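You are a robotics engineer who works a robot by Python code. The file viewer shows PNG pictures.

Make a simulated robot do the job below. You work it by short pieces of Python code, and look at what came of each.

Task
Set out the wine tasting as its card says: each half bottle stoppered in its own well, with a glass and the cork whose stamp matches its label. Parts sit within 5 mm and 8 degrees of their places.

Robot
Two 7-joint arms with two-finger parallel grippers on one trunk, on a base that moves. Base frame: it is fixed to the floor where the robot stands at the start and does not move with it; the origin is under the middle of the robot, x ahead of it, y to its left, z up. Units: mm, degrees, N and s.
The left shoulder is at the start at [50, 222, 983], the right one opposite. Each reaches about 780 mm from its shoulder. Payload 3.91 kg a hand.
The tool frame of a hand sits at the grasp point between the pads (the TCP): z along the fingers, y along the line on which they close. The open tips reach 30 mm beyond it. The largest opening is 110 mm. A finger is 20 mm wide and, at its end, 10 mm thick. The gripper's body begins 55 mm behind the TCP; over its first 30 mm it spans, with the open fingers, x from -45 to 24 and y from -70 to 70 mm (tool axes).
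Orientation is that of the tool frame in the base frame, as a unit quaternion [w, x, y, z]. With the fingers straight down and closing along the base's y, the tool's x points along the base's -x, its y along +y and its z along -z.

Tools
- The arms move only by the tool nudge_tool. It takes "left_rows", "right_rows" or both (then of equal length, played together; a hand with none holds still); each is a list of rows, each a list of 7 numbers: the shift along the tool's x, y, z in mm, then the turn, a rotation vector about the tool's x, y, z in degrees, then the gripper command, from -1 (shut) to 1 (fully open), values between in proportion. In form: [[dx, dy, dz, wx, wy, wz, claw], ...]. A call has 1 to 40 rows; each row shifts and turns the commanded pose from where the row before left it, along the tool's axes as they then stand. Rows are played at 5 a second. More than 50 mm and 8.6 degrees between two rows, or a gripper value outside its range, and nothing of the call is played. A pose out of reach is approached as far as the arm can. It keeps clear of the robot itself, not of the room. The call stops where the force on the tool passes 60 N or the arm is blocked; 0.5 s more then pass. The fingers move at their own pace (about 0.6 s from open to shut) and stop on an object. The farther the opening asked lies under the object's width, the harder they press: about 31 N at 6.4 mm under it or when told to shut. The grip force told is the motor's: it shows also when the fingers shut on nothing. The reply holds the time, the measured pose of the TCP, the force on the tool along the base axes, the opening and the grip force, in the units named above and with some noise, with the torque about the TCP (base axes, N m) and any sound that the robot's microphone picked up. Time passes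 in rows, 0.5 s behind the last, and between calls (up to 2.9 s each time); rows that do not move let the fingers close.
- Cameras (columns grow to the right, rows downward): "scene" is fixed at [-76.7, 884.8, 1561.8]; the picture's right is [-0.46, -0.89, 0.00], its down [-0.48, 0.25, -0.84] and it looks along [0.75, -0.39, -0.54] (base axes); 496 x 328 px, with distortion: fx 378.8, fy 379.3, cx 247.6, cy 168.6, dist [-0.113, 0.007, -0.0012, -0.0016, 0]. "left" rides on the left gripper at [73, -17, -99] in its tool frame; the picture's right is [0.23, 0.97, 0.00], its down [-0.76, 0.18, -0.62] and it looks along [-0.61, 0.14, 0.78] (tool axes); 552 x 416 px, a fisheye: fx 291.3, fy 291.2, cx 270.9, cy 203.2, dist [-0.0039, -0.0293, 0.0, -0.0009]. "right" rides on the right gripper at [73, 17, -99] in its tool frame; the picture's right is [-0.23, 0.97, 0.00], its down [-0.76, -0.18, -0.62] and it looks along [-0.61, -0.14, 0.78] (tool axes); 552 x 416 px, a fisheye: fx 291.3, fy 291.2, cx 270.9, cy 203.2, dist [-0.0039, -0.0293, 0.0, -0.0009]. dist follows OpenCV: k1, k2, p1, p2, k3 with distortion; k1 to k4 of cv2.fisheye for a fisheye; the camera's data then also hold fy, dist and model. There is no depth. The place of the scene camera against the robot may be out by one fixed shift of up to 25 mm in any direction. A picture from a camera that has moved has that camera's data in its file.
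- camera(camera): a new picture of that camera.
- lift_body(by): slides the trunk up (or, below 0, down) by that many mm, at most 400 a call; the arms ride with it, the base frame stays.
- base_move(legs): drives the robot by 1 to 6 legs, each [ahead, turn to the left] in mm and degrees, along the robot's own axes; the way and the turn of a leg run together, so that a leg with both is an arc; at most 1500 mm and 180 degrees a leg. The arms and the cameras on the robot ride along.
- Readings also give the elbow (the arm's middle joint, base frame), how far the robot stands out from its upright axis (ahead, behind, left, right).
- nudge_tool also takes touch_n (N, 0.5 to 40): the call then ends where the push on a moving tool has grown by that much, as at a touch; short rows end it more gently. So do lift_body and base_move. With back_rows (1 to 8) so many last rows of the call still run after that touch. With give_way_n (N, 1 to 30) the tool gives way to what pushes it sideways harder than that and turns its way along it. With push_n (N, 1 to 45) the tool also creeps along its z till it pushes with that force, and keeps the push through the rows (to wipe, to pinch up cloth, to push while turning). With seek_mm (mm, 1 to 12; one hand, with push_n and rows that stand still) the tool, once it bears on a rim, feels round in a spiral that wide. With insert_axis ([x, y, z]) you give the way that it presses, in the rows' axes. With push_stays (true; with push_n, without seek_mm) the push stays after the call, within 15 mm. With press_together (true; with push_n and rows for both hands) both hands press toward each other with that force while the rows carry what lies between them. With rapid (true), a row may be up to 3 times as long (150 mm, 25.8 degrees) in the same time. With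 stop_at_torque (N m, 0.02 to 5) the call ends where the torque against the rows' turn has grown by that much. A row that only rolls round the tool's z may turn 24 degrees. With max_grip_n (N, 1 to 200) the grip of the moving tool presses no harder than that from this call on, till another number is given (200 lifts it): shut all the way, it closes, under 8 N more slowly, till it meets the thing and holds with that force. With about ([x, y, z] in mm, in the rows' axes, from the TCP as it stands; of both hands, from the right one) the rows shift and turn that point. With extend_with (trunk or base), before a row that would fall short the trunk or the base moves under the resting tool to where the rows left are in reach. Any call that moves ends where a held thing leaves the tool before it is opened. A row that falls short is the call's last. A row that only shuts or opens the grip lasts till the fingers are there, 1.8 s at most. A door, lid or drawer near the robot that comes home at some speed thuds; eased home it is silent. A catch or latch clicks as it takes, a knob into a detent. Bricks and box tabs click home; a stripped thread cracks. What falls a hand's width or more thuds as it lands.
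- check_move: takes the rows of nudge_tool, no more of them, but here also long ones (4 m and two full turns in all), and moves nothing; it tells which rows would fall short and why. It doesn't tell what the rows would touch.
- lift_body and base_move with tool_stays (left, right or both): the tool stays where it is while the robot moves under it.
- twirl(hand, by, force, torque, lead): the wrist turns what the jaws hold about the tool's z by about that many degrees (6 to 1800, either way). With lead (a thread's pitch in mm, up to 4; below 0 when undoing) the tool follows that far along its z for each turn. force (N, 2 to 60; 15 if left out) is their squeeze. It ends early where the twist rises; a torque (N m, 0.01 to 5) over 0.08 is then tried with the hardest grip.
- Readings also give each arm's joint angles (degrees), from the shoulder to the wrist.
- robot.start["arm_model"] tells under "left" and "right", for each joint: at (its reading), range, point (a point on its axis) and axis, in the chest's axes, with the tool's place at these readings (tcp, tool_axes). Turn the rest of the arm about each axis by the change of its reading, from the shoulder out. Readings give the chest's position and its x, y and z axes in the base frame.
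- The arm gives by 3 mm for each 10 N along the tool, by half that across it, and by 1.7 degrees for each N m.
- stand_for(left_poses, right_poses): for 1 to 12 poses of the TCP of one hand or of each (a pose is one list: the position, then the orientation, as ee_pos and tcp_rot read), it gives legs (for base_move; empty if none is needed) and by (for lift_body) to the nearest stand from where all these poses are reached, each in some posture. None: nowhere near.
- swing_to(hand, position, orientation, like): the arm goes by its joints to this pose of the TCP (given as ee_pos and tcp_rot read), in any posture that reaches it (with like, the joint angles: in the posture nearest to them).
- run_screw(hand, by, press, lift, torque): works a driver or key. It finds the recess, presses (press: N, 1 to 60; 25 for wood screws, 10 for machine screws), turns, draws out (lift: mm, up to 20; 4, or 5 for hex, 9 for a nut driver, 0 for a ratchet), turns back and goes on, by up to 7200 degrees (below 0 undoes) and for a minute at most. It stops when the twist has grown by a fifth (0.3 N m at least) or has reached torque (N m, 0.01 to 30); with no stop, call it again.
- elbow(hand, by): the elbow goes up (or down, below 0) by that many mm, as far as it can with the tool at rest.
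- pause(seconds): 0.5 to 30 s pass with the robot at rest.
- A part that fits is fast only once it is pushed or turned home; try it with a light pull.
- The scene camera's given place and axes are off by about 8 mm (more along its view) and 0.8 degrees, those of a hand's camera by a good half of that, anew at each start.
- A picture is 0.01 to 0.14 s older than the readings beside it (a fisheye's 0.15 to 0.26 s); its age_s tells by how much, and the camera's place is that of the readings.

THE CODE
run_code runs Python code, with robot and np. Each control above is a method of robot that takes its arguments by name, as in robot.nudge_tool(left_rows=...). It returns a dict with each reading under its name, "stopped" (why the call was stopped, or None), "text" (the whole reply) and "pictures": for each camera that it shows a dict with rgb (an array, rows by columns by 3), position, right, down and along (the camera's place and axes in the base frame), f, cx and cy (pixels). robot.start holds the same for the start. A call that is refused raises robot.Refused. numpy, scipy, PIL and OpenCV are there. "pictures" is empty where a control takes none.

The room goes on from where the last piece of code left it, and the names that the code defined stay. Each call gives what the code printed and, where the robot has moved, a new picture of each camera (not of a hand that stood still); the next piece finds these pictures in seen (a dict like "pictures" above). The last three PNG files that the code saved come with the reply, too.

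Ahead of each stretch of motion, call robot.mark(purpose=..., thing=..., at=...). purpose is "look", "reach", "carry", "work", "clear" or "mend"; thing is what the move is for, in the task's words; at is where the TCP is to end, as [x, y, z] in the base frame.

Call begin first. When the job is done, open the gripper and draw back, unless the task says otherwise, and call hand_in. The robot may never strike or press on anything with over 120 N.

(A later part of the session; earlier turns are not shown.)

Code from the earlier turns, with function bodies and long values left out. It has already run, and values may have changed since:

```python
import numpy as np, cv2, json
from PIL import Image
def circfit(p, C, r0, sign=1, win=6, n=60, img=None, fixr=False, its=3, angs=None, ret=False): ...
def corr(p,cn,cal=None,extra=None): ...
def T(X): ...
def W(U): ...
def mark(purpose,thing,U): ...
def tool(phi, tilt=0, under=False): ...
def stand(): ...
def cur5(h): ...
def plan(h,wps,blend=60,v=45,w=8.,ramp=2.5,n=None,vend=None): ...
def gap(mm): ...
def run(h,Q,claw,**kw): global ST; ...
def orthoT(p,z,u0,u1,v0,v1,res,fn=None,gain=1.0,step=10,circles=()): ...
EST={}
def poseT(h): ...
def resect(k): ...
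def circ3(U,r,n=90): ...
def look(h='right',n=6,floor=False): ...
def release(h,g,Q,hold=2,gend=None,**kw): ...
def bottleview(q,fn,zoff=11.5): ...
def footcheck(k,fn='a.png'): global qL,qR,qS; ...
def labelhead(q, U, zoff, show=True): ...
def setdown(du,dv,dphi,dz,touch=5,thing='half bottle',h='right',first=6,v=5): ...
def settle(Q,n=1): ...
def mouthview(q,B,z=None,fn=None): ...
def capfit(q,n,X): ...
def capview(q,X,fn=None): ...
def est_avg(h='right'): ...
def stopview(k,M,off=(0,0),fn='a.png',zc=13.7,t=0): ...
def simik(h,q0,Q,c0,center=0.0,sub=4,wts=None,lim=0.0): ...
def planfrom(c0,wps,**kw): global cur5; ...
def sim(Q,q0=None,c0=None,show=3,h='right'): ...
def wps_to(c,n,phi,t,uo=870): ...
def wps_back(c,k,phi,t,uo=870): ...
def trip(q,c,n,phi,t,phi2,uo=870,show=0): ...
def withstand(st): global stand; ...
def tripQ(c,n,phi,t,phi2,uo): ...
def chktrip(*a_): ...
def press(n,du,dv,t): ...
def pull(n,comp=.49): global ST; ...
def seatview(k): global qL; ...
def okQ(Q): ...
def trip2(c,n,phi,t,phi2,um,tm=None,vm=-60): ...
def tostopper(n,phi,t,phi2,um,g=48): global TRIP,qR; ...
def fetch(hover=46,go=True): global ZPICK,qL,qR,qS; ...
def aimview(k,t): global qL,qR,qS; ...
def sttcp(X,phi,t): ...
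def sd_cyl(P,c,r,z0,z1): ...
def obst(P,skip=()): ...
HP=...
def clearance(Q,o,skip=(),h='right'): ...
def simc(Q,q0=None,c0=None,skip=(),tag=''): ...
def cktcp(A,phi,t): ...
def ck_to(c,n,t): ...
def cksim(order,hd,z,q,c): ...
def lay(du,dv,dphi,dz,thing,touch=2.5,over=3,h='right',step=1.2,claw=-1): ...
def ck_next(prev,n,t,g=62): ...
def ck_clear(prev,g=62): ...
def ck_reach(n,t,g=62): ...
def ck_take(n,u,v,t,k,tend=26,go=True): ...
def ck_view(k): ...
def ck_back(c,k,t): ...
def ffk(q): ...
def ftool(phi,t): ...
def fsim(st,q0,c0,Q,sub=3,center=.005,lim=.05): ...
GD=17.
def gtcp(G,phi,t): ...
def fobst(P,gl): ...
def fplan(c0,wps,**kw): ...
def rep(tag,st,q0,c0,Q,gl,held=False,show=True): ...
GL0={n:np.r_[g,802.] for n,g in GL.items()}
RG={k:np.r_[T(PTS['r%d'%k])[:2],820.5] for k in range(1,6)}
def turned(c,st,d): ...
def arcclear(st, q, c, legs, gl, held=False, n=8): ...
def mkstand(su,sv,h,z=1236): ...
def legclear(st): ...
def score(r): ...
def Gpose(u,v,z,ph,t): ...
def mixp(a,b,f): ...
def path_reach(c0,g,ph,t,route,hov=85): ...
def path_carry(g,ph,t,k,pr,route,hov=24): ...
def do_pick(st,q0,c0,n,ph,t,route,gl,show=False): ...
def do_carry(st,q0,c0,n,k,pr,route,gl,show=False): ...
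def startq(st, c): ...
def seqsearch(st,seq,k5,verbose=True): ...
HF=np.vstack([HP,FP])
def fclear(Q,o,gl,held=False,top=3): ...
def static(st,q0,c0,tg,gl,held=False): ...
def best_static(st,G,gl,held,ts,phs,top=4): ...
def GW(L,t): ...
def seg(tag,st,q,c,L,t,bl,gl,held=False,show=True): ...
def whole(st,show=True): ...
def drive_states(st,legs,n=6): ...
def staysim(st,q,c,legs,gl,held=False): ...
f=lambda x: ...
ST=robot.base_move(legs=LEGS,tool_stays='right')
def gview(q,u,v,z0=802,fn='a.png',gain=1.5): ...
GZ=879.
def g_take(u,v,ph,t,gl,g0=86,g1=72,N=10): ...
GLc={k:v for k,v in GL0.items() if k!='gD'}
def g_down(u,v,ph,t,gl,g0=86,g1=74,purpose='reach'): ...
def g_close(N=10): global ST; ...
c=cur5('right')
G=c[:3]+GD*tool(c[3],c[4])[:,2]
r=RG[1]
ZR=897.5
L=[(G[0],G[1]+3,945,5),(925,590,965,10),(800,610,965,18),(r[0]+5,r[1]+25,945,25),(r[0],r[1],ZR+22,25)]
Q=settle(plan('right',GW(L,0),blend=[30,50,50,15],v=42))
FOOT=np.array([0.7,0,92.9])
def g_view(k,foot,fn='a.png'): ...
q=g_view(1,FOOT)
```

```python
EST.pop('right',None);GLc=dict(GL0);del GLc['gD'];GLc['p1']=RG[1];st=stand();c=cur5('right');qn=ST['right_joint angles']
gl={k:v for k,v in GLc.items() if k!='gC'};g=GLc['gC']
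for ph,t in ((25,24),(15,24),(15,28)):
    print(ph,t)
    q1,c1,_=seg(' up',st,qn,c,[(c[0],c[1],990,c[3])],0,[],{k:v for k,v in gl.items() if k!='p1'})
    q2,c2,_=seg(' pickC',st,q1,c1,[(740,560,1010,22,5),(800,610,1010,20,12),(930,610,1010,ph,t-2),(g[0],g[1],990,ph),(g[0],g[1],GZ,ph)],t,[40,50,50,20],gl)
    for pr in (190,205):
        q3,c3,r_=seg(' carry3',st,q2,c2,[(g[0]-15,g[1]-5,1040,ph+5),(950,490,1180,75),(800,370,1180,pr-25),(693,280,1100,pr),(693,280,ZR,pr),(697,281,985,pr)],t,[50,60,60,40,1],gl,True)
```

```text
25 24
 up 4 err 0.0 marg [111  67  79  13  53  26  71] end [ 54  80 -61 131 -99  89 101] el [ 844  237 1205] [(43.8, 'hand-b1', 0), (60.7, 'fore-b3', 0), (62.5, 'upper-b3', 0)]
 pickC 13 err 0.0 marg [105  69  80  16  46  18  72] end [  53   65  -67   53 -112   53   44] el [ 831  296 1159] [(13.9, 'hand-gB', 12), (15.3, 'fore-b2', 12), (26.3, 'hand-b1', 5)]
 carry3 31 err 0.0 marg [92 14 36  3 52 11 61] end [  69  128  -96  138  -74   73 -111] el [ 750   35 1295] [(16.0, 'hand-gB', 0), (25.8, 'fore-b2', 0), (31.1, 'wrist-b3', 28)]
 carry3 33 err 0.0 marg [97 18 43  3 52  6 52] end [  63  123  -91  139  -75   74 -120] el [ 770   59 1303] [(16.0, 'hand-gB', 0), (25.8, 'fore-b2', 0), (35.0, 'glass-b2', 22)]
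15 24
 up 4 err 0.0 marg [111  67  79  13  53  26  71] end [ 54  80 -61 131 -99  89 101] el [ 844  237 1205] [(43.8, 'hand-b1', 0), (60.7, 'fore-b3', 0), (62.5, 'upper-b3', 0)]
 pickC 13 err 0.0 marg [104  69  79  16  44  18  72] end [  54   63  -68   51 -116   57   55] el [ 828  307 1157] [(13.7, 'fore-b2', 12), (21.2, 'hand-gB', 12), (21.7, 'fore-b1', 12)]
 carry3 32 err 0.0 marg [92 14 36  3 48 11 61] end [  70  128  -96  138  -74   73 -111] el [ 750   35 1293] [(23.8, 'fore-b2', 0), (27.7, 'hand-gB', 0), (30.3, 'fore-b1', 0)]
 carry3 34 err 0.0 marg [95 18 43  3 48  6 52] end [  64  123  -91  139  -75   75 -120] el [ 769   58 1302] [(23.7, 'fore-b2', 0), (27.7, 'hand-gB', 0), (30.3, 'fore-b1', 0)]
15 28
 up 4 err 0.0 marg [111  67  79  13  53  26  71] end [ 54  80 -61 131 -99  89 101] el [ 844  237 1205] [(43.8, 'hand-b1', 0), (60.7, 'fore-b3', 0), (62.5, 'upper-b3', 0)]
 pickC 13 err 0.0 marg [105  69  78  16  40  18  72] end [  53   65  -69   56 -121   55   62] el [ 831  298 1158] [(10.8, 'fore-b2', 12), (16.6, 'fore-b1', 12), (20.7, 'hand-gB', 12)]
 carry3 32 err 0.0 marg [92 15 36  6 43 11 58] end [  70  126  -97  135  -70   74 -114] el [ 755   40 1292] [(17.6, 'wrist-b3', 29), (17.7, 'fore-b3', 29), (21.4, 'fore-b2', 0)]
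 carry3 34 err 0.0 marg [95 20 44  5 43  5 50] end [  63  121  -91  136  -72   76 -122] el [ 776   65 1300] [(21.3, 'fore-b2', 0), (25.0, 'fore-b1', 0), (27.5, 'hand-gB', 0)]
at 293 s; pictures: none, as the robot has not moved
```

```python
q1,c1,_=seg(' up',st,qn,c,[(c[0],c[1],990,c[3])],0,[],{},show=False)
for n,phs,ts in (('gC',(5,20,35),(16,20,24)),('gB',(10,30,50,80),(12,18,24))):
    gl={k:v for k,v in GLc.items() if k!=n};g=GLc[n]
    for ph in phs:
        for t in ts:
            L=[(740,560,1010,22,5),(800,610,1010,20,12),(930,610,1010,ph,t-2),(g[0],g[1],995,ph),(g[0],g[1],GZ,ph)]
            q2,c2,r_=seg('',st,q1,c1,L,t,[40,50,50,20],gl,show=False);print(n,ph,t,round(r_[1],1),int(q2[3]),r_[4][-1][2][3].round(),fclear(c2[None],r_[4][-1:],gl))
```

```text
gC 5 16 0.0 34 [ 815.  348. 1153.] [(21.1, 'fore-b1', 0), (21.4, 'fore-b2', 0), (28.1, 'hand-gB', 0)]
gC 5 20 0.0 41 [ 821.  333. 1153.] [(18.9, 'fore-b2', 0), (20.1, 'fore-b1', 0), (28.1, 'hand-gB', 0)]
gC 5 24 0.0 47 [ 824.  322. 1154.] [(14.2, 'fore-b2', 0), (15.0, 'fore-b1', 0), (28.0, 'hand-gB', 0)]
gC 20 16 0.0 38 [ 821.  331. 1154.] [(19.1, 'hand-gB', 0), (20.9, 'fore-b2', 0), (30.3, 'fore-b1', 0)]
gC 20 20 0.0 45 [ 827.  314. 1156.] [(16.8, 'fore-b2', 0), (20.4, 'hand-gB', 0), (29.8, 'fore-b1', 0)]
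gC 20 24 0.0 51 [ 830.  301. 1158.] [(14.3, 'fore-b2', 0), (18.6, 'hand-gB', 0), (25.8, 'fore-b1', 0)]
gC 35 16 0.0 38 [ 824.  322. 1154.] [(3.4, 'hand-gB', 0), (20.3, 'fore-b2', 0), (39.0, 'fore-b1', 0)]
gC 35 20 0.0 46 [ 830.  303. 1157.] [(1.4, 'hand-gB', 0), (18.2, 'fore-b2', 0), (37.2, 'upper-b3', 0)]
gC 35 24 0.0 52 [ 833.  288. 1161.] [(0.5, 'hand-gB', 0), (17.9, 'fore-b2', 0), (39.1, 'fore-b3', 0)]
gB 10 12 0.0 62 [ 843.  227. 1198.] [(29.6, 'hand-gC', 0), (31.7, 'hand-gA', 0), (49.8, 'hand-wall', 0)]
gB 10 18 0.0 69 [ 843.  216. 1206.] [(30.2, 'hand-gC', 0), (32.6, 'hand-gA', 0), (45.8, 'fore-b2', 0)]
gB 10 24 0.0 75 [ 842.  208. 1212.] [(30.7, 'hand-gC', 0), (32.6, 'fore-b2', 0), (33.4, 'hand-gA', 0)]
gB 30 12 0.0 62 [ 843.  220. 1203.] [(29.4, 'hand-gA', 0), (41.1, 'hand-gC', 0), (48.5, 'hand-wall', 0)]
gB 30 18 0.0 69 [ 842.  206. 1214.] [(29.3, 'hand-gA', 0), (42.4, 'hand-gC', 0), (50.0, 'fore-b3', 0)]
gB 30 24 0.0 75 [ 841.  196. 1222.] [(29.1, 'hand-gA', 0), (41.7, 'hand-gC', 0), (43.7, 'fore-b3', 0)]
gB 50 12 0.0 60 [ 843.  218. 1204.] [(22.5, 'hand-gA', 0), (54.6, 'fore-b3', 0), (57.1, 'hand-gC', 0)]
gB 50 18 0.0 66 [ 842.  203. 1216.] [(22.2, 'hand-gA', 0), (53.1, 'fore-b3', 0), (56.1, 'hand-gC', 0)]
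gB 50 24 0.0 71 [ 841.  191. 1226.] [(19.8, 'hand-gA', 0), (48.7, 'fore-b3', 0), (55.2, 'hand-gC', 0)]
gB 80 12 0.0 53 [ 843.  226. 1197.] [(11.5, 'hand-gA', 0), (54.1, 'fore-b3', 0), (60.6, 'hand-wall', 0)]
gB 80 18 0.0 56 [ 842.  212. 1206.] [(3.9, 'hand-gA', 0), (56.5, 'fore-b3', 0), (58.1, 'wrist-gA', 0)]
gB 80 24 0.0 58 [ 842.  202. 1214.] [(-1.3, 'hand-gA', 0), (49.8, 'wrist-gA', 0), (56.6, 'fore-b3', 0)]
at 293 s; pictures: none, as the robot has not moved
```

```python
gl={k:v for k,v in GLc.items() if k!='gB'};g=GLc['gB'];ph,t=30,24
LB=[(720,478,1115,26,3),(930,452,1120,30,20),(g[0]-8,g[1],1030,ph),(g[0],g[1],968,ph)]
q2,c2,_=seg(' pickB',st,q1,c1,LB+[(g[0],g[1],GZ,ph)],t,[60,60,40,2],gl)
for pr in (185,195,205):
  for z in (1172,):
    L=[(g[0]-10,g[1]-3,1020,ph+10),(945,400,z,85),(790,335,z,pr-30),(700,284,1090,pr),(693,280,960,pr),(693,280,ZR,pr),(697,281,985,pr)]
    q3,c3,r_=seg(' carry3 %d'%pr,st,q2,c2,L,t,[50,60,60,40,20,1],gl,True)
print(np.array([x[0] for x in r_[4]]).round()[::2])
```

```text
pickB 14 err 0.0 marg [102  43  67  13  63  10  72] end [  47   89  -80   76 -101   38   44] el [ 841  196 1223] [(29.1, 'hand-gA', 13), (36.5, 'hand-b1', 5), (41.7, 'hand-gC', 12)]
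 carry3 185 28 err 0.0 marg [93 13 35  4 64 17 64] end [  70  129  -97  139  -74   71 -108] el [ 743   29 1296] [(28.0, 'glass-b2', 14), (29.2, 'wrist-b3', 25), (29.3, 'fore-b3', 25)]
 carry3 195 29 err 0.0 marg [96 16 39  4 64 14 58] end [  66  126  -94  138  -74   73 -114] el [ 757   45 1301] [(28.0, 'glass-b2', 15), (29.9, 'hand-gA', 0), (33.2, 'wrist-b3', 26)]
 carry3 205 31 err 0.0 marg [99 19 44  4 64 11 52] end [  62  123  -90  139  -75   74 -120] el [ 770   60 1306] [(28.0, 'glass-b2', 16), (29.8, 'hand-gA', 0), (39.6, 'hand-b3', 27)]
[[  47.   91.  -79.   78. -100.   39.   42.]
 [  52.  100.  -72.   86.  -94.   50.   30.]
 [  57.  109.  -66.   93.  -85.   58.   11.]
 [  61.  115.  -62.   97.  -75.   66.   -7.]
 [  64.  117.  -56.   98.  -68.   76.  -23.]
 [  67.  119.  -56.   99.  -62.   82.  -37.]
 [  69.  120.  -57.  101.  -58.   87.  -51.]
 [  70.  120.  -57.  103.  -55.   92.  -64.]
 [  70.  120.  -57.  106.  -52.   97.  -76.]
 [  70.  120.  -56.  109.  -50.  102.  -87.]
 [  70.  121.  -57.  115.  -49.  104.  -97.]
 [  71.  126.  -63.  128.  -52.  100. -109.]
 [  70.  128.  -76.  140.  -62.   90. -118.]
 [  64.  121.  -95.  138.  -79.   71. -119.]
 [  60.  114. -102.  134.  -84.   63. -118.]
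 [  62.  123.  -90.  139.  -75.   74. -120.]]
at 293 s; pictures: none, as the robot has not moved
```

```python
def g_clear(dz=88,g=78,off=(0,0)):
    c=cur5('right');e=c+[off[0],off[1],dz,0,0];Q=plan('right',[e],v=28,ramp=2);m=okQ(Q);assert m=='ok',m
    mark('clear','glass',e[:3]);release('right',g,settle(Q),hold=3)
    return corr(robot.camera(camera='right')['pictures']['right'],'right')
p0=g_clear();orthoT(p0,823,650,740,435,525,.2,'b.png',gain=1.2)
assert ST['stopped'] is None
c=cur5('right');Q=settle(plan('right',GW(LB,t),blend=[60,60,40]));r_=rep('reach',stand(),ST['right_joint angles'],c,Q,GLc)
m=okQ(np.vstack([Q,gtcp((g[0],g[1],925),ph,t),gtcp((g[0],g[1],GZ),ph,t)]));assert m=='ok' and r_[3][0][0]>15,m
mark('reach','glass',gtcp((g[0],g[1],GZ),ph,t)[:3]);run('right',Q,list(np.linspace(gap(78),gap(86),len(Q))))
q=look('right',8);gview(q,g[0],g[1])
```

```text
t 295.2 stopped: None []
right [ 693.26  482.31 1004.4    24.88   -0.24] F [-0.31  0.56  0.5 ] M [-0.   -0.01  0.04] gap 78.6 grip 0.1 q [ 53.  80. -60. 131. -99.  88. 100.] elbow [ 844.  233. 1204.] chest z 1238.7
reach 15 err 0.0 marg [103  43  74  13  64  10  72] end [ 52  97 -73  83 -99  51  40] el [ 835  166 1253] [(24.9, 'hand-gB', 13), (34.4, 'hand-p1', 0), (36.4, 'hand-b1', 6)]
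t 298.8 stopped: None []
right [1046.05  433.82  984.3    30.26   24.1 ] F [0.89 0.07 0.  ] M [ 0.04 -0.03 -0.01] gap 86.6 grip 0.1 q [  53.   97.  -74.   84. -100.   51.   41.] elbow [ 831.  167. 1253.] chest z 1238.7
R59 []
R59 tcp [1045.36  433.78  984.08   30.27   24.01]
at 299 s; pictures: scene, right, b.png, a.png
```

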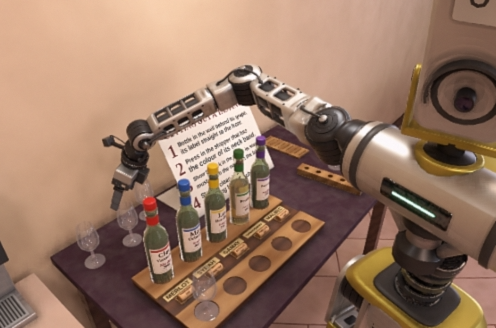

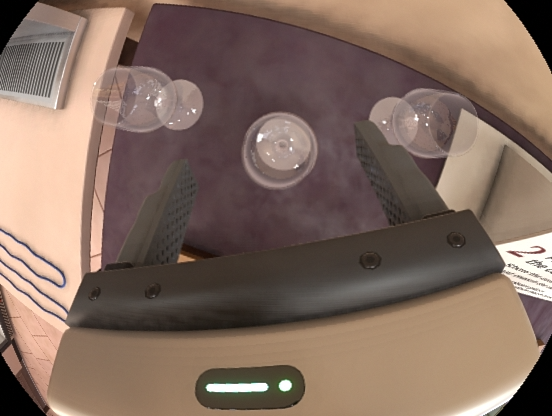

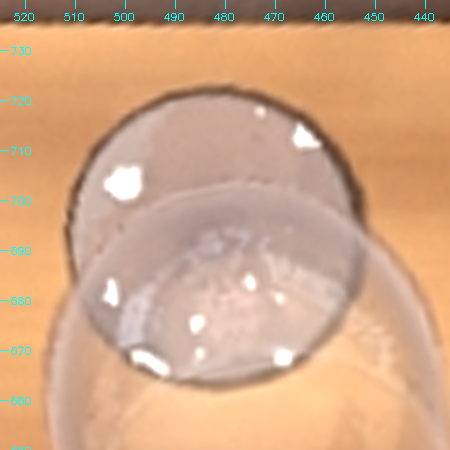

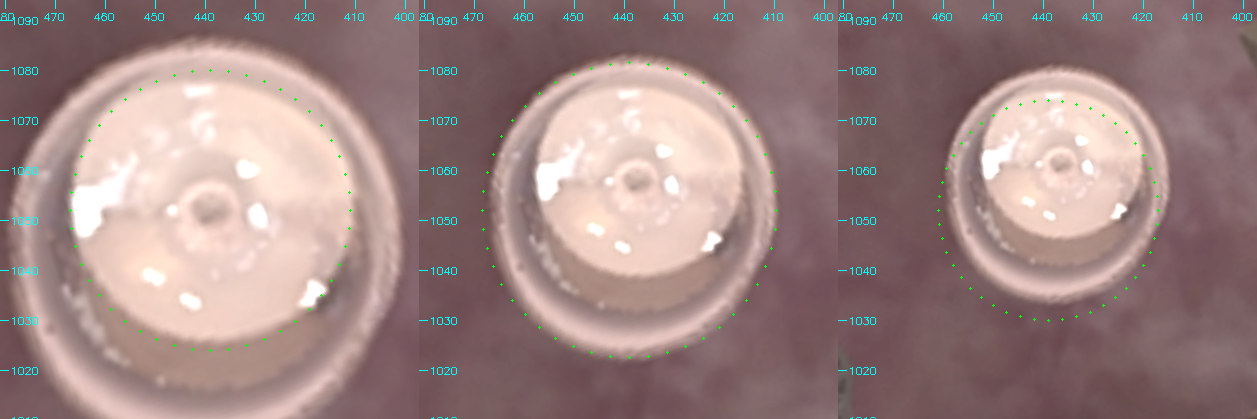

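```python
orthoT(q,803,1000,1190,230,620,.35,'b.png',gain=1.5,step=20,circles=[(g_[0],g_[1],28) for n,g_ in GLc.items() if n[0]=='g' and n!='g5']);qB=q
def footfit(q,u,v,z=803):
    try:
        C,r,e,fr=circfit(q,W(np.array([u,v,z])),28.2,win=5);return T(C),r,fr
    except Exception as e: return None
print(footfit(q,1053.6,438.7),footfit(q,*GLc['gC'][:2]),footfit(q,*GLc['gA'][:2]))
if g_down(1053.6,438.7,ph,t,gl):
    q=look('right',3);gview(q,1053.6,438.7);print(footfit(q,1053.6,438.7))
```

```text
(array([1049.91,  438.83,  803.  ]), np.float64(32.67192236004708), 0.5166666666666667) (array([1059.05,  560.  ,  803.  ]), np.float64(28.354692455904054), 0.45) (array([1114.99,  334.86,  803.  ]), np.float64(25.939828838443557), 0.5)
down 8 err 0.0 marg [111  51  68  61  63  66 129] end [  45   89  -79   75 -101   38   43] el [ 841  196 1222] [(28.2, 'hand-gA', 7), (41.6, 'hand-gC', 4), (44.0, 'fore-b3', 7)]
t 303.3 stopped: None []
right [1047.06  437.08  895.1    29.66   23.97] F [-0.07  0.35  0.1 ] M [-0.04 -0.05  0.01] gap 74.6 grip 0.0 q [  46.   89.  -80.   75. -101.   38.   44.] elbow [ 840.  194. 1220.] chest z 1238.7
R60 []
R60 tcp [1047.03  437.48  896.46   29.71   24.03]
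(array([1052.64,  437.88,  803.  ]), np.float64(28.18988626806218), 0.45)
at 303 s; pictures: scene, right, b.png, a.png
```

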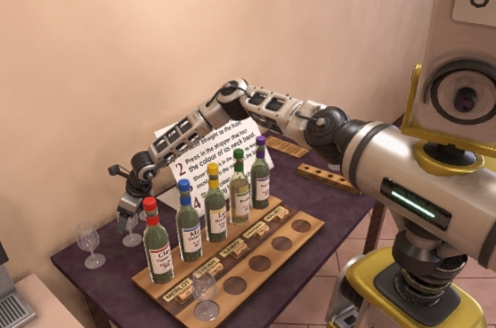

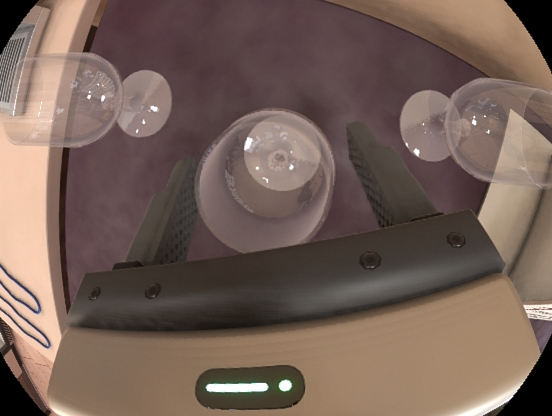

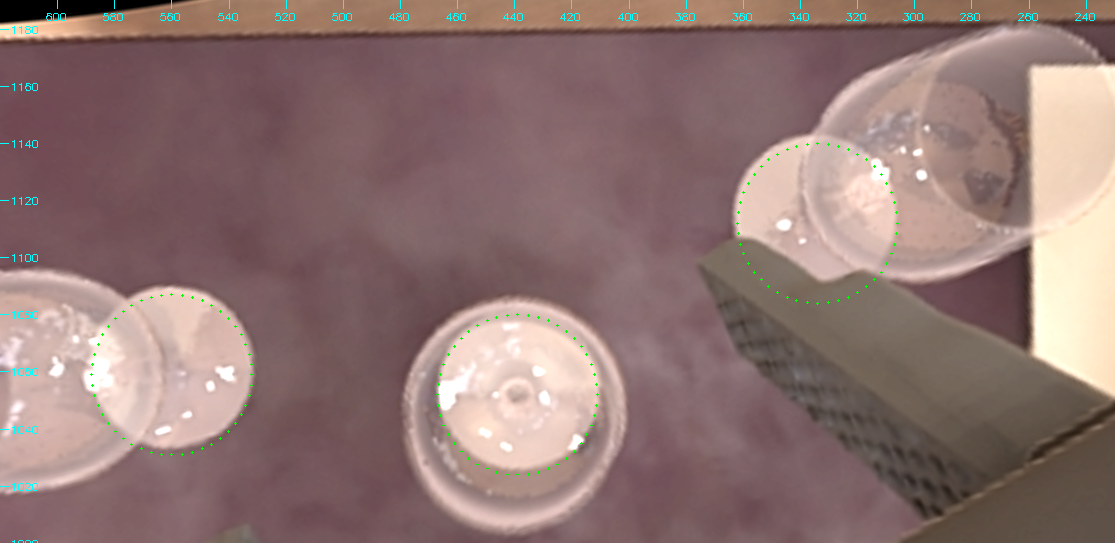

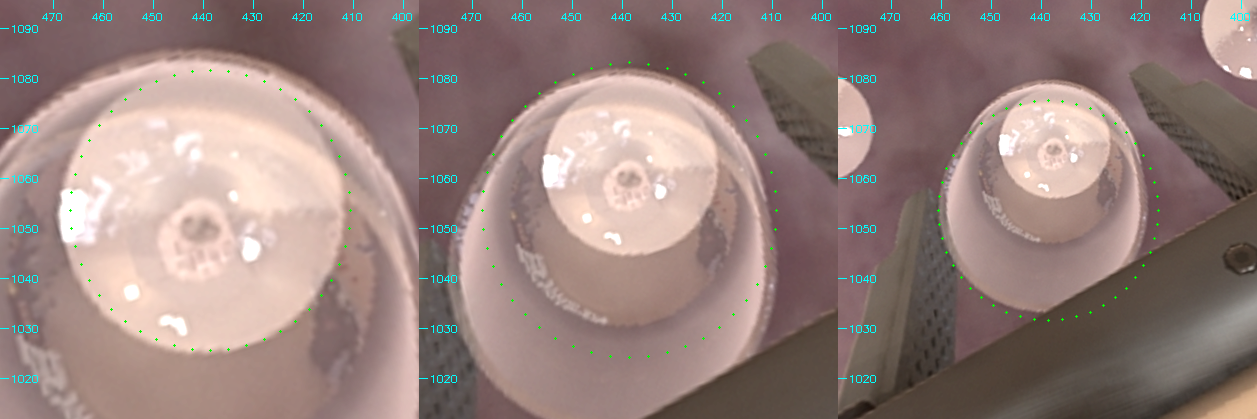

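```python
GLc['gA']=np.array([1115,334.5,802.]);GLc['gC']=np.array([1061,560,802.]);gl={k:v for k,v in GLc.items() if k!='gB'}
g_close(10)
q=look('right',4);p_,R_=poseT('right');Gv=p_+GD*R_[:,2];print(Gv);gview(q,Gv[0],Gv[1]);pv=(p_,R_);EST.pop('right',None)
c=cur5('right');G=c[:3]+GD*tool(c[3],c[4])[:,2];pr=200;r=RG[3];tt=c[4]
L=[(G[0]-8,G[1]-2,1020,ph+8),(945,400,1175,85),(790,335,1175,pr-30),(700,285,1090,pr),(r[0],r[1]+2,990,pr),(r[0],r[1]+2,ZR+23,pr)]
Q=settle(plan('right',GW(L,tt),blend=[50,60,60,40,20],v=44,w=7.8));QQ=np.vstack([Q,Q[-1]-[0,0,25,0,0]]);rep('carry',stand(),ST['right_joint angles'],c,QQ,gl,True);print(okQ(QQ));print(Q.round()[::2])
```

```text
t 304.8 stopped: None []
right [1047.02  436.98  895.1    29.66   23.97] F [ 0.22 -0.52 -0.2 ] M [0. 0. 0.] gap 56.4 grip 8.4 q [  46.   89.  -80.   75. -101.   38.   44.] elbow [ 840.  194. 1220.] chest z 1238.7
R61 []
R61 tcp [1046.91  437.4   896.46   29.71   24.02]
[1052.88  440.89  880.93]
carry 32 err 0.0 marg [97 18 40  4 63 12 56] end [  59  111 -107  131  -86   56 -115] el [ 804  100 1280] [(28.5, 'fore-b3', 31), (28.5, 'wrist-b3', 31), (30.9, 'hand-gA', 0)]
ok
[[1047.  437.  904.   30.   24.]
 [1043.  435.  973.   34.   24.]
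 [1026.  428. 1056.   44.   24.]
 [ 995.  415. 1108.   60.   24.]
 [ 964.  402. 1159.   75.   24.]
 [ 934.  389. 1189.   91.   24.]
 [ 907.  378. 1191.  106.   24.]
 [ 881.  368. 1191.  122.   24.]
 [ 854.  357. 1191.  137.   24.]
 [ 827.  346. 1191.  153.   24.]
 [ 798.  334. 1186.  168.   24.]
 [ 756.  313. 1152.  183.   24.]
 [ 711.  290. 1100.  198.   24.]
 [ 700.  285. 1014.  200.   24.]
 [ 700.  284.  945.  200.   24.]
 [ 700.  284.  936.  200.   24.]]
at 305 s; pictures: scene, right, a.png
```

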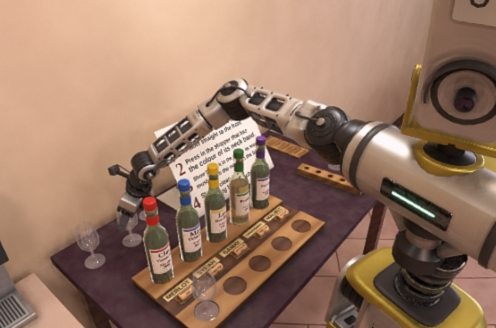

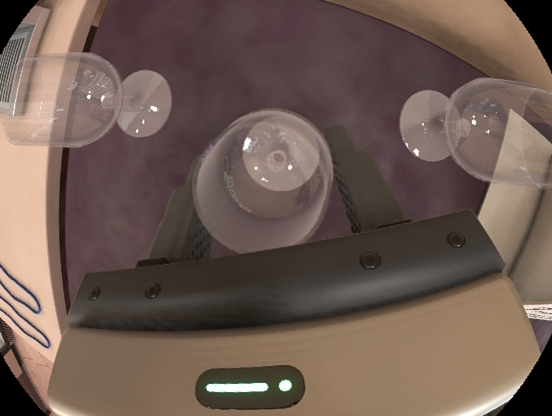

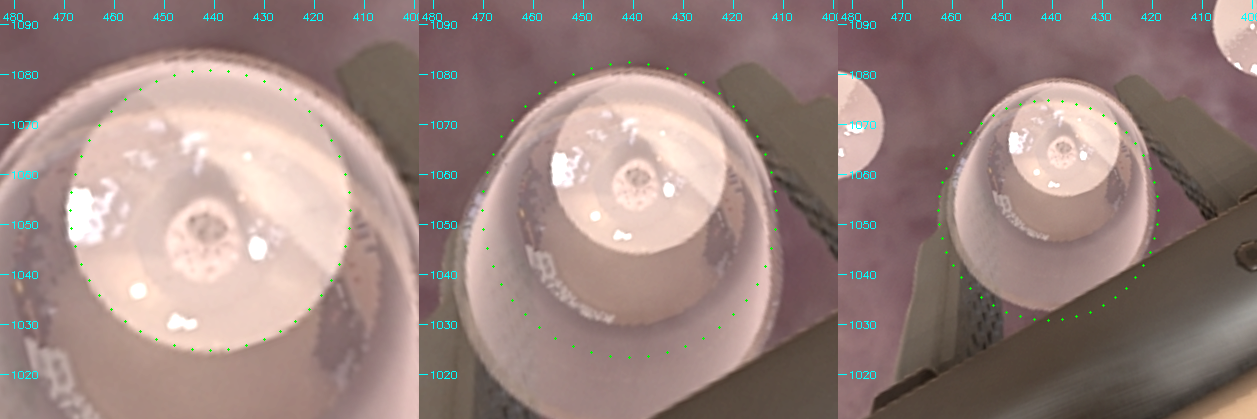

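```python
FOOT=pv[1].T@(np.array([1052.6,440.9,803])-pv[0]);print(FOOT)
mark('carry','glass',Q[-1][:3]-[0,0,23]);run('right',Q,-1);q=g_view(3,FOOT)
```

```text
[-31.95   0.23  88.08]
t 311.2 stopped: None []
right [702.94 283.47 935.2  200.21  23.85] F [-0.35 -0.07 -0.6 ] M [ 0.02 -0.03  0.  ] gap 56.3 grip 8.3 q [  68.  116. -108.  133.  -85.   64. -116.] elbow [ 789.   73. 1274.] chest z 1238.7
R62 [('r1', [-0.8, -0.8], 29.9), ('r4', [0.1, 2.7], 29.9), ('r5', [0.1, 4.0], 29.8)]
R62 ex [-0.9   0.38 -2.57 -0.04 -0.16  0.1 ] res 0.18
R62 tcp [702.08 282.15 938.01 200.21  23.85]
foot [696.02 280.08 844.54] ring [693.07 279.82 820.5 ]
at 311 s; pictures: scene, right, a.png
```

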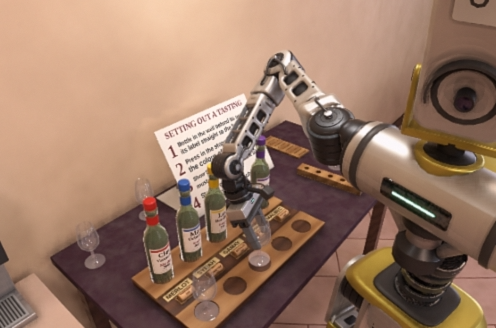

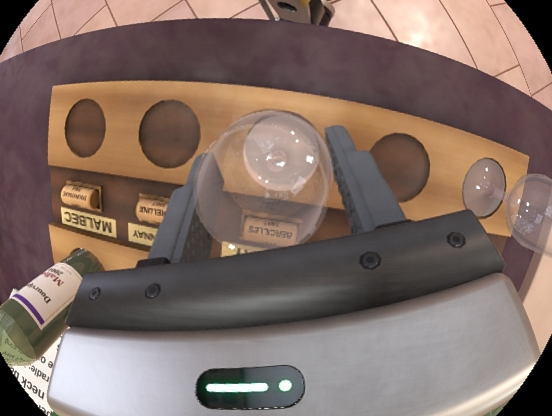

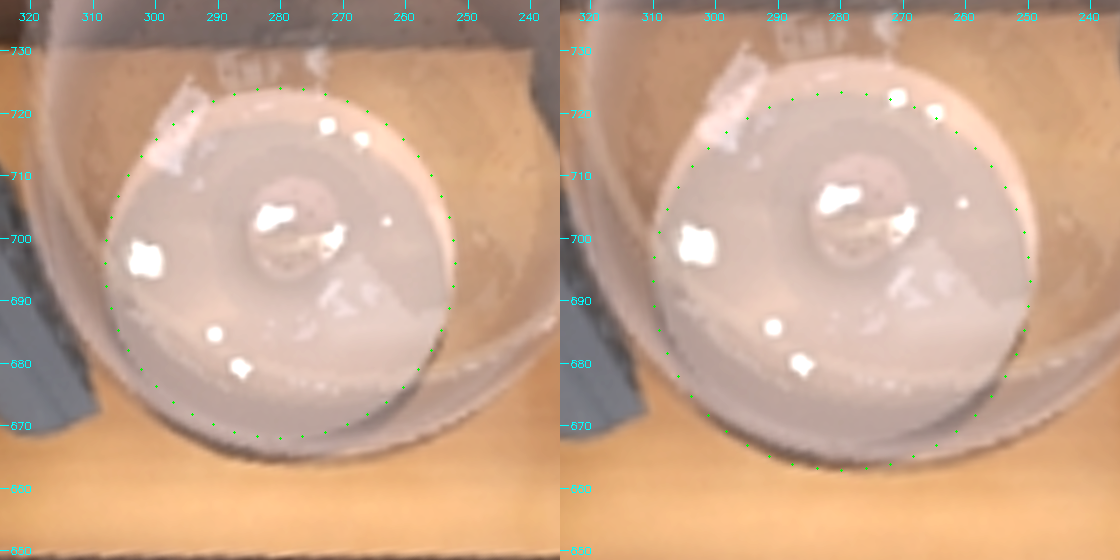

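```python
lay(-2.8,-.3,0,21,'glass',touch=2,over=4)
q=g_view(3,FOOT)
```

```text
t 313.0 stopped: stopped in row 7 (right hand): the force on the tool changed by as much as was asked; the commanded pose now lies on the row's line, as far along as the tool got []
right [697.48 281.49 915.6  200.21  23.85] F [ 0.04  0.09 -0.3 ] M [ 0.    0.   -0.02] gap 56.3 grip 8.3 q [  66.  113. -112.  132.  -88.   59. -114.] elbow [ 796.   87. 1272.] chest z 1238.6
went down 19.600000000000023
R63 [('r1', [-2.3, 1.6], 30.2), ('r4', [-2.4, 3.0], 30.0), ('r5', [-2.6, 3.8], 30.0)]
R63 ex [-1.68  1.29 -0.51 -0.21 -0.21 -0.05] res 0.17
R63 tcp [697.67 281.15 916.22 200.16  23.71]
foot [691.86 279.09 822.72] ring [693.07 279.82 820.5 ]
at 313 s; pictures: scene, right, a.png
```

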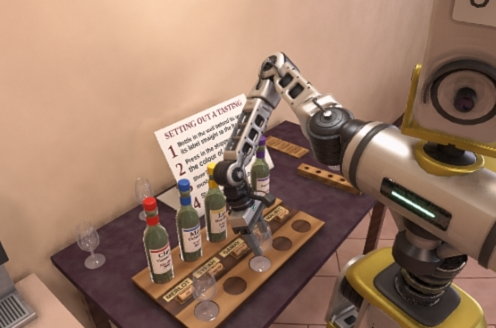

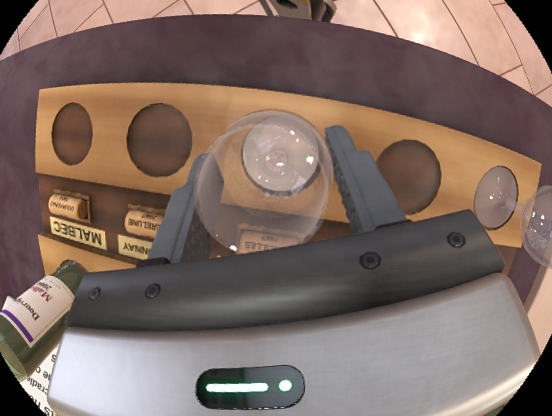

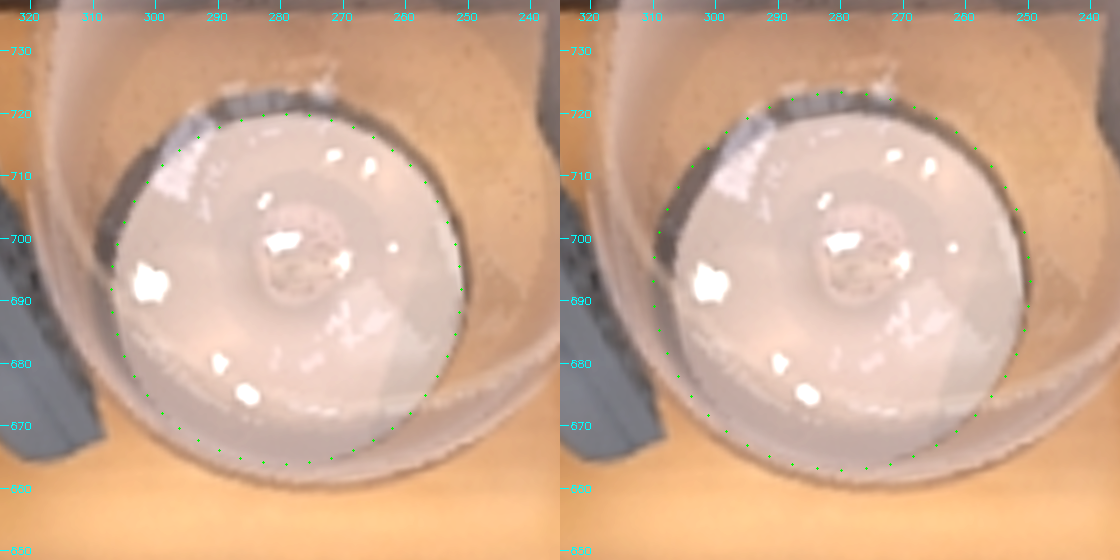

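```python
EST.pop('right',None);del GLc['gB'];GLc['p3']=RG[3]+[0,0,1];GLc['p1']=RG[1]+[0,0,1];st=stand();c=cur5('right');qn=ST['right_joint angles'];ZR=898.5
def setgap(g_):
    global HF
    a=g_/2;HF=np.vstack([HP,[[x,y,z] for x in(-10,10) for y in(-a-20,-a,a,a+20) for z in(-50,-20,5)],[[x,y,30] for x in(-10,10) for y in(-a-10,-a,a,a+10)]])
gl={k:v for k,v in GLc.items() if k!='gC'};g=GLc['gC']
setgap(86);q1,c1,_=seg(' up',st,qn,c,[(695,281,988,200)],24,[],{k:v for k,v in gl.items() if k!='p3'})
for ph,t in ((30,17),(45,17),(30,20)):
    LC=[(735,300,1115,165,24),(920,440,1120,70,20),(g[0]-12,g[1]-12,1030,ph),(g[0],g[1],968,ph)]
    setgap(86);q2,c2,_=seg(' pickC %d %d'%(ph,t),st,q1,c1,LC+[(g[0],g[1],GZ,ph)],t,[60,60,40,2],gl)
    if ph==45: continue
    for pr in (170,185,200,240,255,270):
        setgap(72);L=[(g[0]-12,g[1]-8,1020,ph+10),(945,505,1175,85),(790,425,1175,pr-35),(697,382,1110,pr),(693,379,960,pr),(693,379,ZR,pr),(695,380,985,pr)]
        q3,c3,r_=seg('   carry2 %d'%pr,st,q2,c2,L,t,[50,60,60,30,20,1],gl,True)
```

```text
up 4 err 0.0 marg [103  22  38   5  78  40  56] end [  67  125  -93  139  -75   75 -116] el [ 762   48 1299] [(34.6, 'wrist-b3', 0), (34.7, 'fore-b3', 0), (43.1, 'hand-b3', 0)]
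 pickC 30 17 26 err 51.7 marg [ 0 10 56  5 81 30 57] end [-66 124   5  63 -43  29  24] el [ 826  342 1289] [(31.9, 'hand-b1', 17), (33.3, 'hand-p3', 0), (34.0, 'hand-b2', 8)]
   carry2 170 27 err 39.7 marg [ 0 23 75  5 75 35 96] end [ 39 114 -65 138 -76  55 -74] el [ 805  123 1325] [(13.2, 'hand-p3', 23), (18.1, 'hand-p1', 23), (31.0, 'glass-b1', 13)]
   carry2 185 29 err 39.8 marg [ 0 23 81  7 77 30 84] end [ 35 111 -59 136 -75  60 -87] el [ 813  136 1317] [(14.8, 'hand-p1', 25), (17.2, 'hand-p3', 25), (31.0, 'glass-b1', 14)]
   carry2 200 31 err 39.8 marg [ 0 23 88  8 77 25 73] end [ 31 107 -53 135 -75  66 -98] el [ 821  150 1308] [(14.5, 'hand-p1', 27), (19.9, 'hand-p3', 27), (31.0, 'glass-b1', 15)]
   carry2 240 36 err 39.7 marg [  0  23 112   8  70  13  45] end [  12   99  -30  135  -82   81 -125] el [ 837  184 1278] [(24.1, 'hand-p1', 32), (31.0, 'glass-b1', 18), (39.7, 'glass-p3', 32)]
   carry2 255 37 err 39.4 marg [  0  23 125   7  64  11  34] end [   1   95  -18  136  -86   87 -135] el [ 840  193 1261] [(24.9, 'hand-p1', 34), (31.0, 'glass-b1', 18), (39.7, 'glass-p3', 33)]
   carry2 270 39 err 39.5 marg [  0  23 135   5  69  10  22] end [ -20  104    0  138  -86   80 -146] el [ 839  219 1299] [(25.9, 'hand-p1', 36), (31.0, 'glass-b1', 19), (39.7, 'glass-p3', 35)]
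 pickC 45 17 25 err 187.4 marg [ 0  9 56  5 77 30 57] end [-66 113  17  65 -59  32  14] el [ 840  297 1271] [(33.3, 'hand-p3', 0), (34.1, 'hand-b2', 8), (34.8, 'hand-b1', 17)]
 pickC 30 20 26 err 48.3 marg [ 0 10 56  5 78 30 57] end [-66 125   3  65 -46  24  29] el [ 825  346 1290] [(31.8, 'hand-b1', 17), (33.3, 'hand-p3', 0), (34.0, 'hand-b2', 8)]
   carry2 170 27 err 32.4 marg [ 0 16 78  6 82 41 90] end [ 34 115 -62 136 -70  52 -80] el [ 804  128 1335] [(12.9, 'hand-p3', 23), (18.5, 'hand-p1', 23), (31.0, 'glass-b1', 13)]
   carry2 185 29 err 32.4 marg [ 0 16 84  9 83 35 79] end [ 31 111 -57 134 -70  58 -91] el [ 813  141 1324] [(14.6, 'hand-p1', 25), (17.4, 'hand-p3', 25), (31.0, 'glass-b1', 14)]
   carry2 200 31 err 32.4 marg [ 0 16 92 10 82 28 69] end [  26  108  -50  133  -71   65 -102] el [ 822  156 1313] [(14.1, 'hand-p1', 27), (20.4, 'hand-p3', 27), (31.0, 'glass-b1', 15)]
   carry2 240 36 err 32.4 marg [  0  16 122  10  71  15  43] end [   3   98  -22  133  -79   83 -126] el [ 839  191 1274] [(20.5, 'hand-p1', 32), (31.0, 'glass-b1', 18), (39.7, 'glass-p3', 32)]
   carry2 255 37 err 32.1 marg [  0  18 126   9  76  12  33] end [ -19  102   -1  134  -81   82 -136] el [ 840  214 1291] [(20.8, 'hand-p1', 34), (31.0, 'glass-b1', 18), (39.7, 'glass-p3', 33)]
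   carry2 270 39 err 32.1 marg [  0  18 126   7  74  11  21] end [ -27  111    4  136  -81   76 -146] el [ 833  243 1325] [(21.6, 'hand-p1', 36), (31.0, 'glass-b1', 19), (39.7, 'glass-p3', 35)]
at 313 s; pictures: none, as the robot has not moved
```

```python
def showq(r_,step=3): print(np.array([np.r_[x[0],x[2][3]] for x in r_[4]]).round().astype(int)[::step])
ph,t=30,17
for zz,u1 in ((1020,735),(1005,725)):
    LC=[(u1-10,320,zz,175,20),(u1,450,zz,125,10),(790,600,zz,80,10),(930,610,zz-5,40,15),(g[0]-6,g[1]+2,995,ph),(g[0],g[1],968,ph)]
    setgap(86);q2,c2,r_=seg(' pickC %d %d'%(ph,t),st,q1,c1,LC+[(g[0],g[1],GZ,ph)],t,[50,60,60,60,20,2],gl);showq(r_)
for pr in (200,240):
    setgap(72);L=[(g[0]-8,g[1]+3,975,ph+10),(930,590,1040,ph+55),(790,570,1058,pr-95),(712,440,1058,pr-35),(693,379,1035,pr),(693,379,960,pr),(693,379,ZR,pr),(695,380,985,pr)]
    q3,c3,r_=seg('   carry2 %d'%pr,st,q2,c2,L,t,[40,60,60,40,25,20,1],gl,True);showq(r_)
```

```text
pickC 30 17 27 err 0.0 marg [103  21  55   5  55  29  57] end [  55   60  -63   40 -105   60   25] el [ 824  321 1153] [(16.1, 'hand-b1', 12), (18.9, 'fore-b2', 26), (27.0, 'hand-p3', 0)]
[[  66  125  -92  139  -74   75 -115  761   47 1300]
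 [  67  126  -83  136  -69   72  -94  757   45 1304]
 [  63  118  -76  136  -75   66  -60  786   78 1298]
 [  59  104  -67  133  -85   70  -23  822  134 1273]
 [  60   88  -62  121  -93   79    4  843  203 1232]
 [  63   73  -61  105 -100   85   24  843  271 1201]
 [  64   72  -61   92 -105   84   36  842  279 1199]
 [  65   71  -61   74 -109   80   40  841  285 1198]
 [  60   66  -62   49 -107   68   29  835  302 1179]]
 pickC 30 17 27 err 0.0 marg [104  21  55   5  56  33  57] end [  57   61  -66   40 -104   59   26] el [ 825  322 1156] [(2.9, 'hand-b1', 12), (20.6, 'fore-b2', 26), (25.4, 'hand-p3', 0)]
[[  66  125  -92  139  -74   74 -115  761   48 1300]
 [  66  125  -86  138  -72   69  -93  761   49 1303]
 [  63  116  -79  138  -79   63  -58  790   82 1294]
 [  61  103  -71  135  -89   68  -20  824  139 1267]
 [  61   87  -67  122  -95   76    5  843  205 1230]
 [  64   74  -65  105 -101   82   24  843  270 1203]
 [  65   72  -65   92 -105   81   36  842  278 1200]
 [  66   71  -65   74 -108   78   41  841  285 1200]
 [  62   66  -65   49 -106   67   29  836  303 1182]]
   carry2 200 28 err 0.0 marg [104  41  68   7  60  34  76] end [ 53 104 -71 135 -79  72 -96] el [ 822  137 1277] [(14.4, 'hand-p1', 25), (20.6, 'hand-p3', 25), (21.4, 'glass-p1', 19)]
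[[  58   63  -66   43 -104   61   25  829  314 1164]
 [  64   74  -64   64 -101   72   14  843  271 1202]
 [  65   77  -62   78  -96   76   -1  845  254 1213]
 [  65   82  -61  101  -91   78   -5  845  229 1224]
 [  64   89  -60  116  -83   77  -20  842  197 1238]
 [  62   97  -61  124  -75   77  -44  834  163 1256]
 [  62  103  -62  130  -70   79  -66  824  139 1270]
 [  60  106  -65  135  -70   81  -89  817  126 1279]
 [  48   99  -79  131  -88   63  -96  832  159 1258]
 [  53  104  -71  135  -79   72  -96  822  137 1277]]
   carry2 240 33 err 0.0 marg [104  51  73   8  60  20  48] end [  51   95  -66  135  -84   87 -124] el [ 837  175 1249] [(21.4, 'glass-p1', 24), (24.3, 'hand-p1', 30), (30.2, 'fore-b2', 0)]
[[  58   63  -66   43 -104   61   25  829  314 1164]
 [  64   74  -64   64 -101   72   14  843  271 1202]
 [  65   77  -62   77  -96   76   -1  845  254 1213]
 [  66   79  -61   86  -90   79  -18  846  245 1218]
 [  65   80  -60   94  -84   82  -35  846  241 1219]
 [  66   79  -59  100  -80   87  -51  846  244 1218]
 [  64   84  -59  109  -75   90  -70  845  220 1228]
 [  63   89  -59  119  -71   93  -87  842  196 1239]
 [  61   93  -60  128  -72   95 -106  838  179 1247]
 [  56   96  -63  136  -79   92 -124  835  168 1254]
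 [  45   90  -73  131  -94   78 -124  841  192 1229]]
at 313 s; pictures: none, as the robot has not moved
```

```python
p0=g_clear(off=(2,1));orthoT(p0,823,650,740,235,325,.2,'b.png',gain=1.2)
assert ST['stopped'] is None
setgap(86);zz=1028;LC=[(722,320,zz,175,20),(726,450,zz,125,10),(775,615,zz,80,8),(930,615,zz-8,40,14),(g[0]-6,g[1]+2,1000,ph),(g[0],g[1],968,ph)]
c=cur5('right');Q=settle(plan('right',GW(LC,t),blend=[50,60,60,60,20],w=7.8));r_=rep('reach',stand(),ST['right_joint angles'],c,Q,GLc)
m=okQ(np.vstack([Q,gtcp((g[0],g[1],925),ph,t),gtcp((g[0],g[1],GZ),ph,t)]));assert m=='ok' and r_[3][0][0]>18 and r_[1]<1,m
mark('reach','glass',gtcp((g[0],g[1],GZ),ph,t)[:3]);run('right',Q,list(np.linspace(gap(78),gap(86),len(Q))))
q=look('right',8);gview(q,g[0],g[1])
```

```text
t 315.6 stopped: None []
right [ 700.16  282.23 1004.2   200.22   23.75] F [-0.3  -0.74  0.  ] M [ 0.   -0.02  0.  ] gap 78.3 grip 0.0 q [  70.  125.  -94.  140.  -76.   76. -116.] elbow [ 762.   44. 1291.] chest z 1239.1
reach 28 err 0.0 marg [101  20  54   5  55  25  57] end [  64   68  -63   51 -107   71   29] el [ 838  298 1190] [(26.2, 'hand-gC', 26), (27.4, 'hand-b1', 13), (27.5, 'hand-p3', 0)]
t 321.3 stopped: None []
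right [1056.96  559.26  982.8    29.96   16.77] F [ 0.74  0.23 -0.8 ] M [ 0.04 -0.01  0.04] gap 88.3 grip 0.0 q [  68.   67.  -69.   50. -105.   70.   29.] elbow [ 837.  304. 1197.] chest z 1238.4
R64 []
R64 tcp [1056.29  560.1   983.8    30.11   16.85]
at 321 s; pictures: scene, right, b.png, a.png
```

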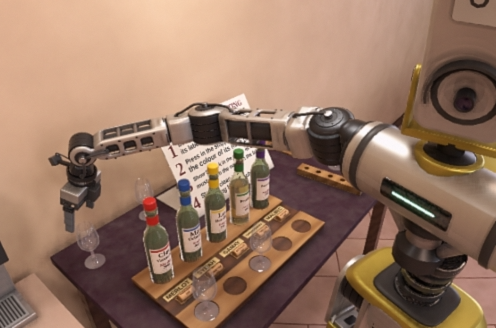

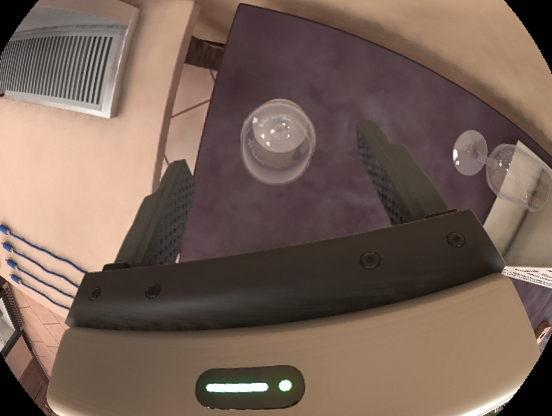

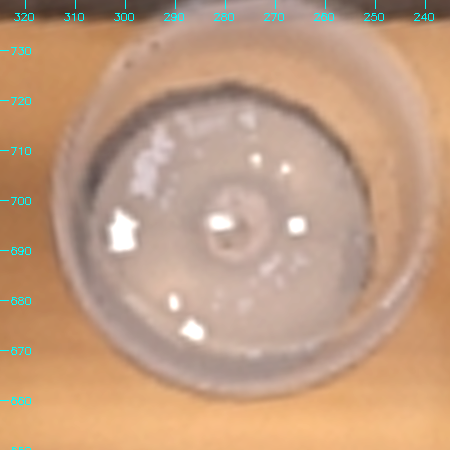

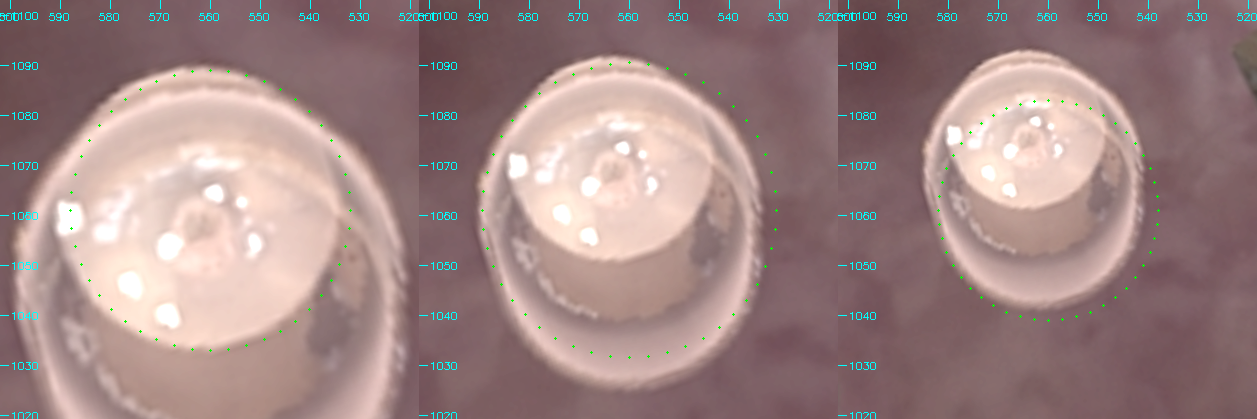

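```python
if g_down(1061.5,562,ph,t,gl):
    q=look('right',3);p_,R_=poseT('right');Gv=p_+GD*R_[:,2];print(Gv);gview(q,Gv[0],Gv[1])
```

```text
down 8 err 0.0 marg [104  80  77  37  60  47 143] end [  59   60  -70   39 -101   58   26] el [ 825  325 1160] [(23.3, 'fore-b2', 7), (37.5, 'fore-b1', 7), (45.5, 'upper-b3', 7)]
t 325.2 stopped: None []
right [1057.5   556.87  894.5    29.92   16.98] F [0.56 0.31 0.3 ] M [ 0.03 -0.    0.01] gap 74.2 grip 0.0 q [  58.   61.  -69.   40. -101.   58.   26.] elbow [ 824.  322. 1161.] chest z 1238.4
R65 []
R65 tcp [1056.49  556.98  895.89   30.01   17.06]
[1060.79  559.51  879.64]
at 325 s; pictures: scene, right, a.png
```

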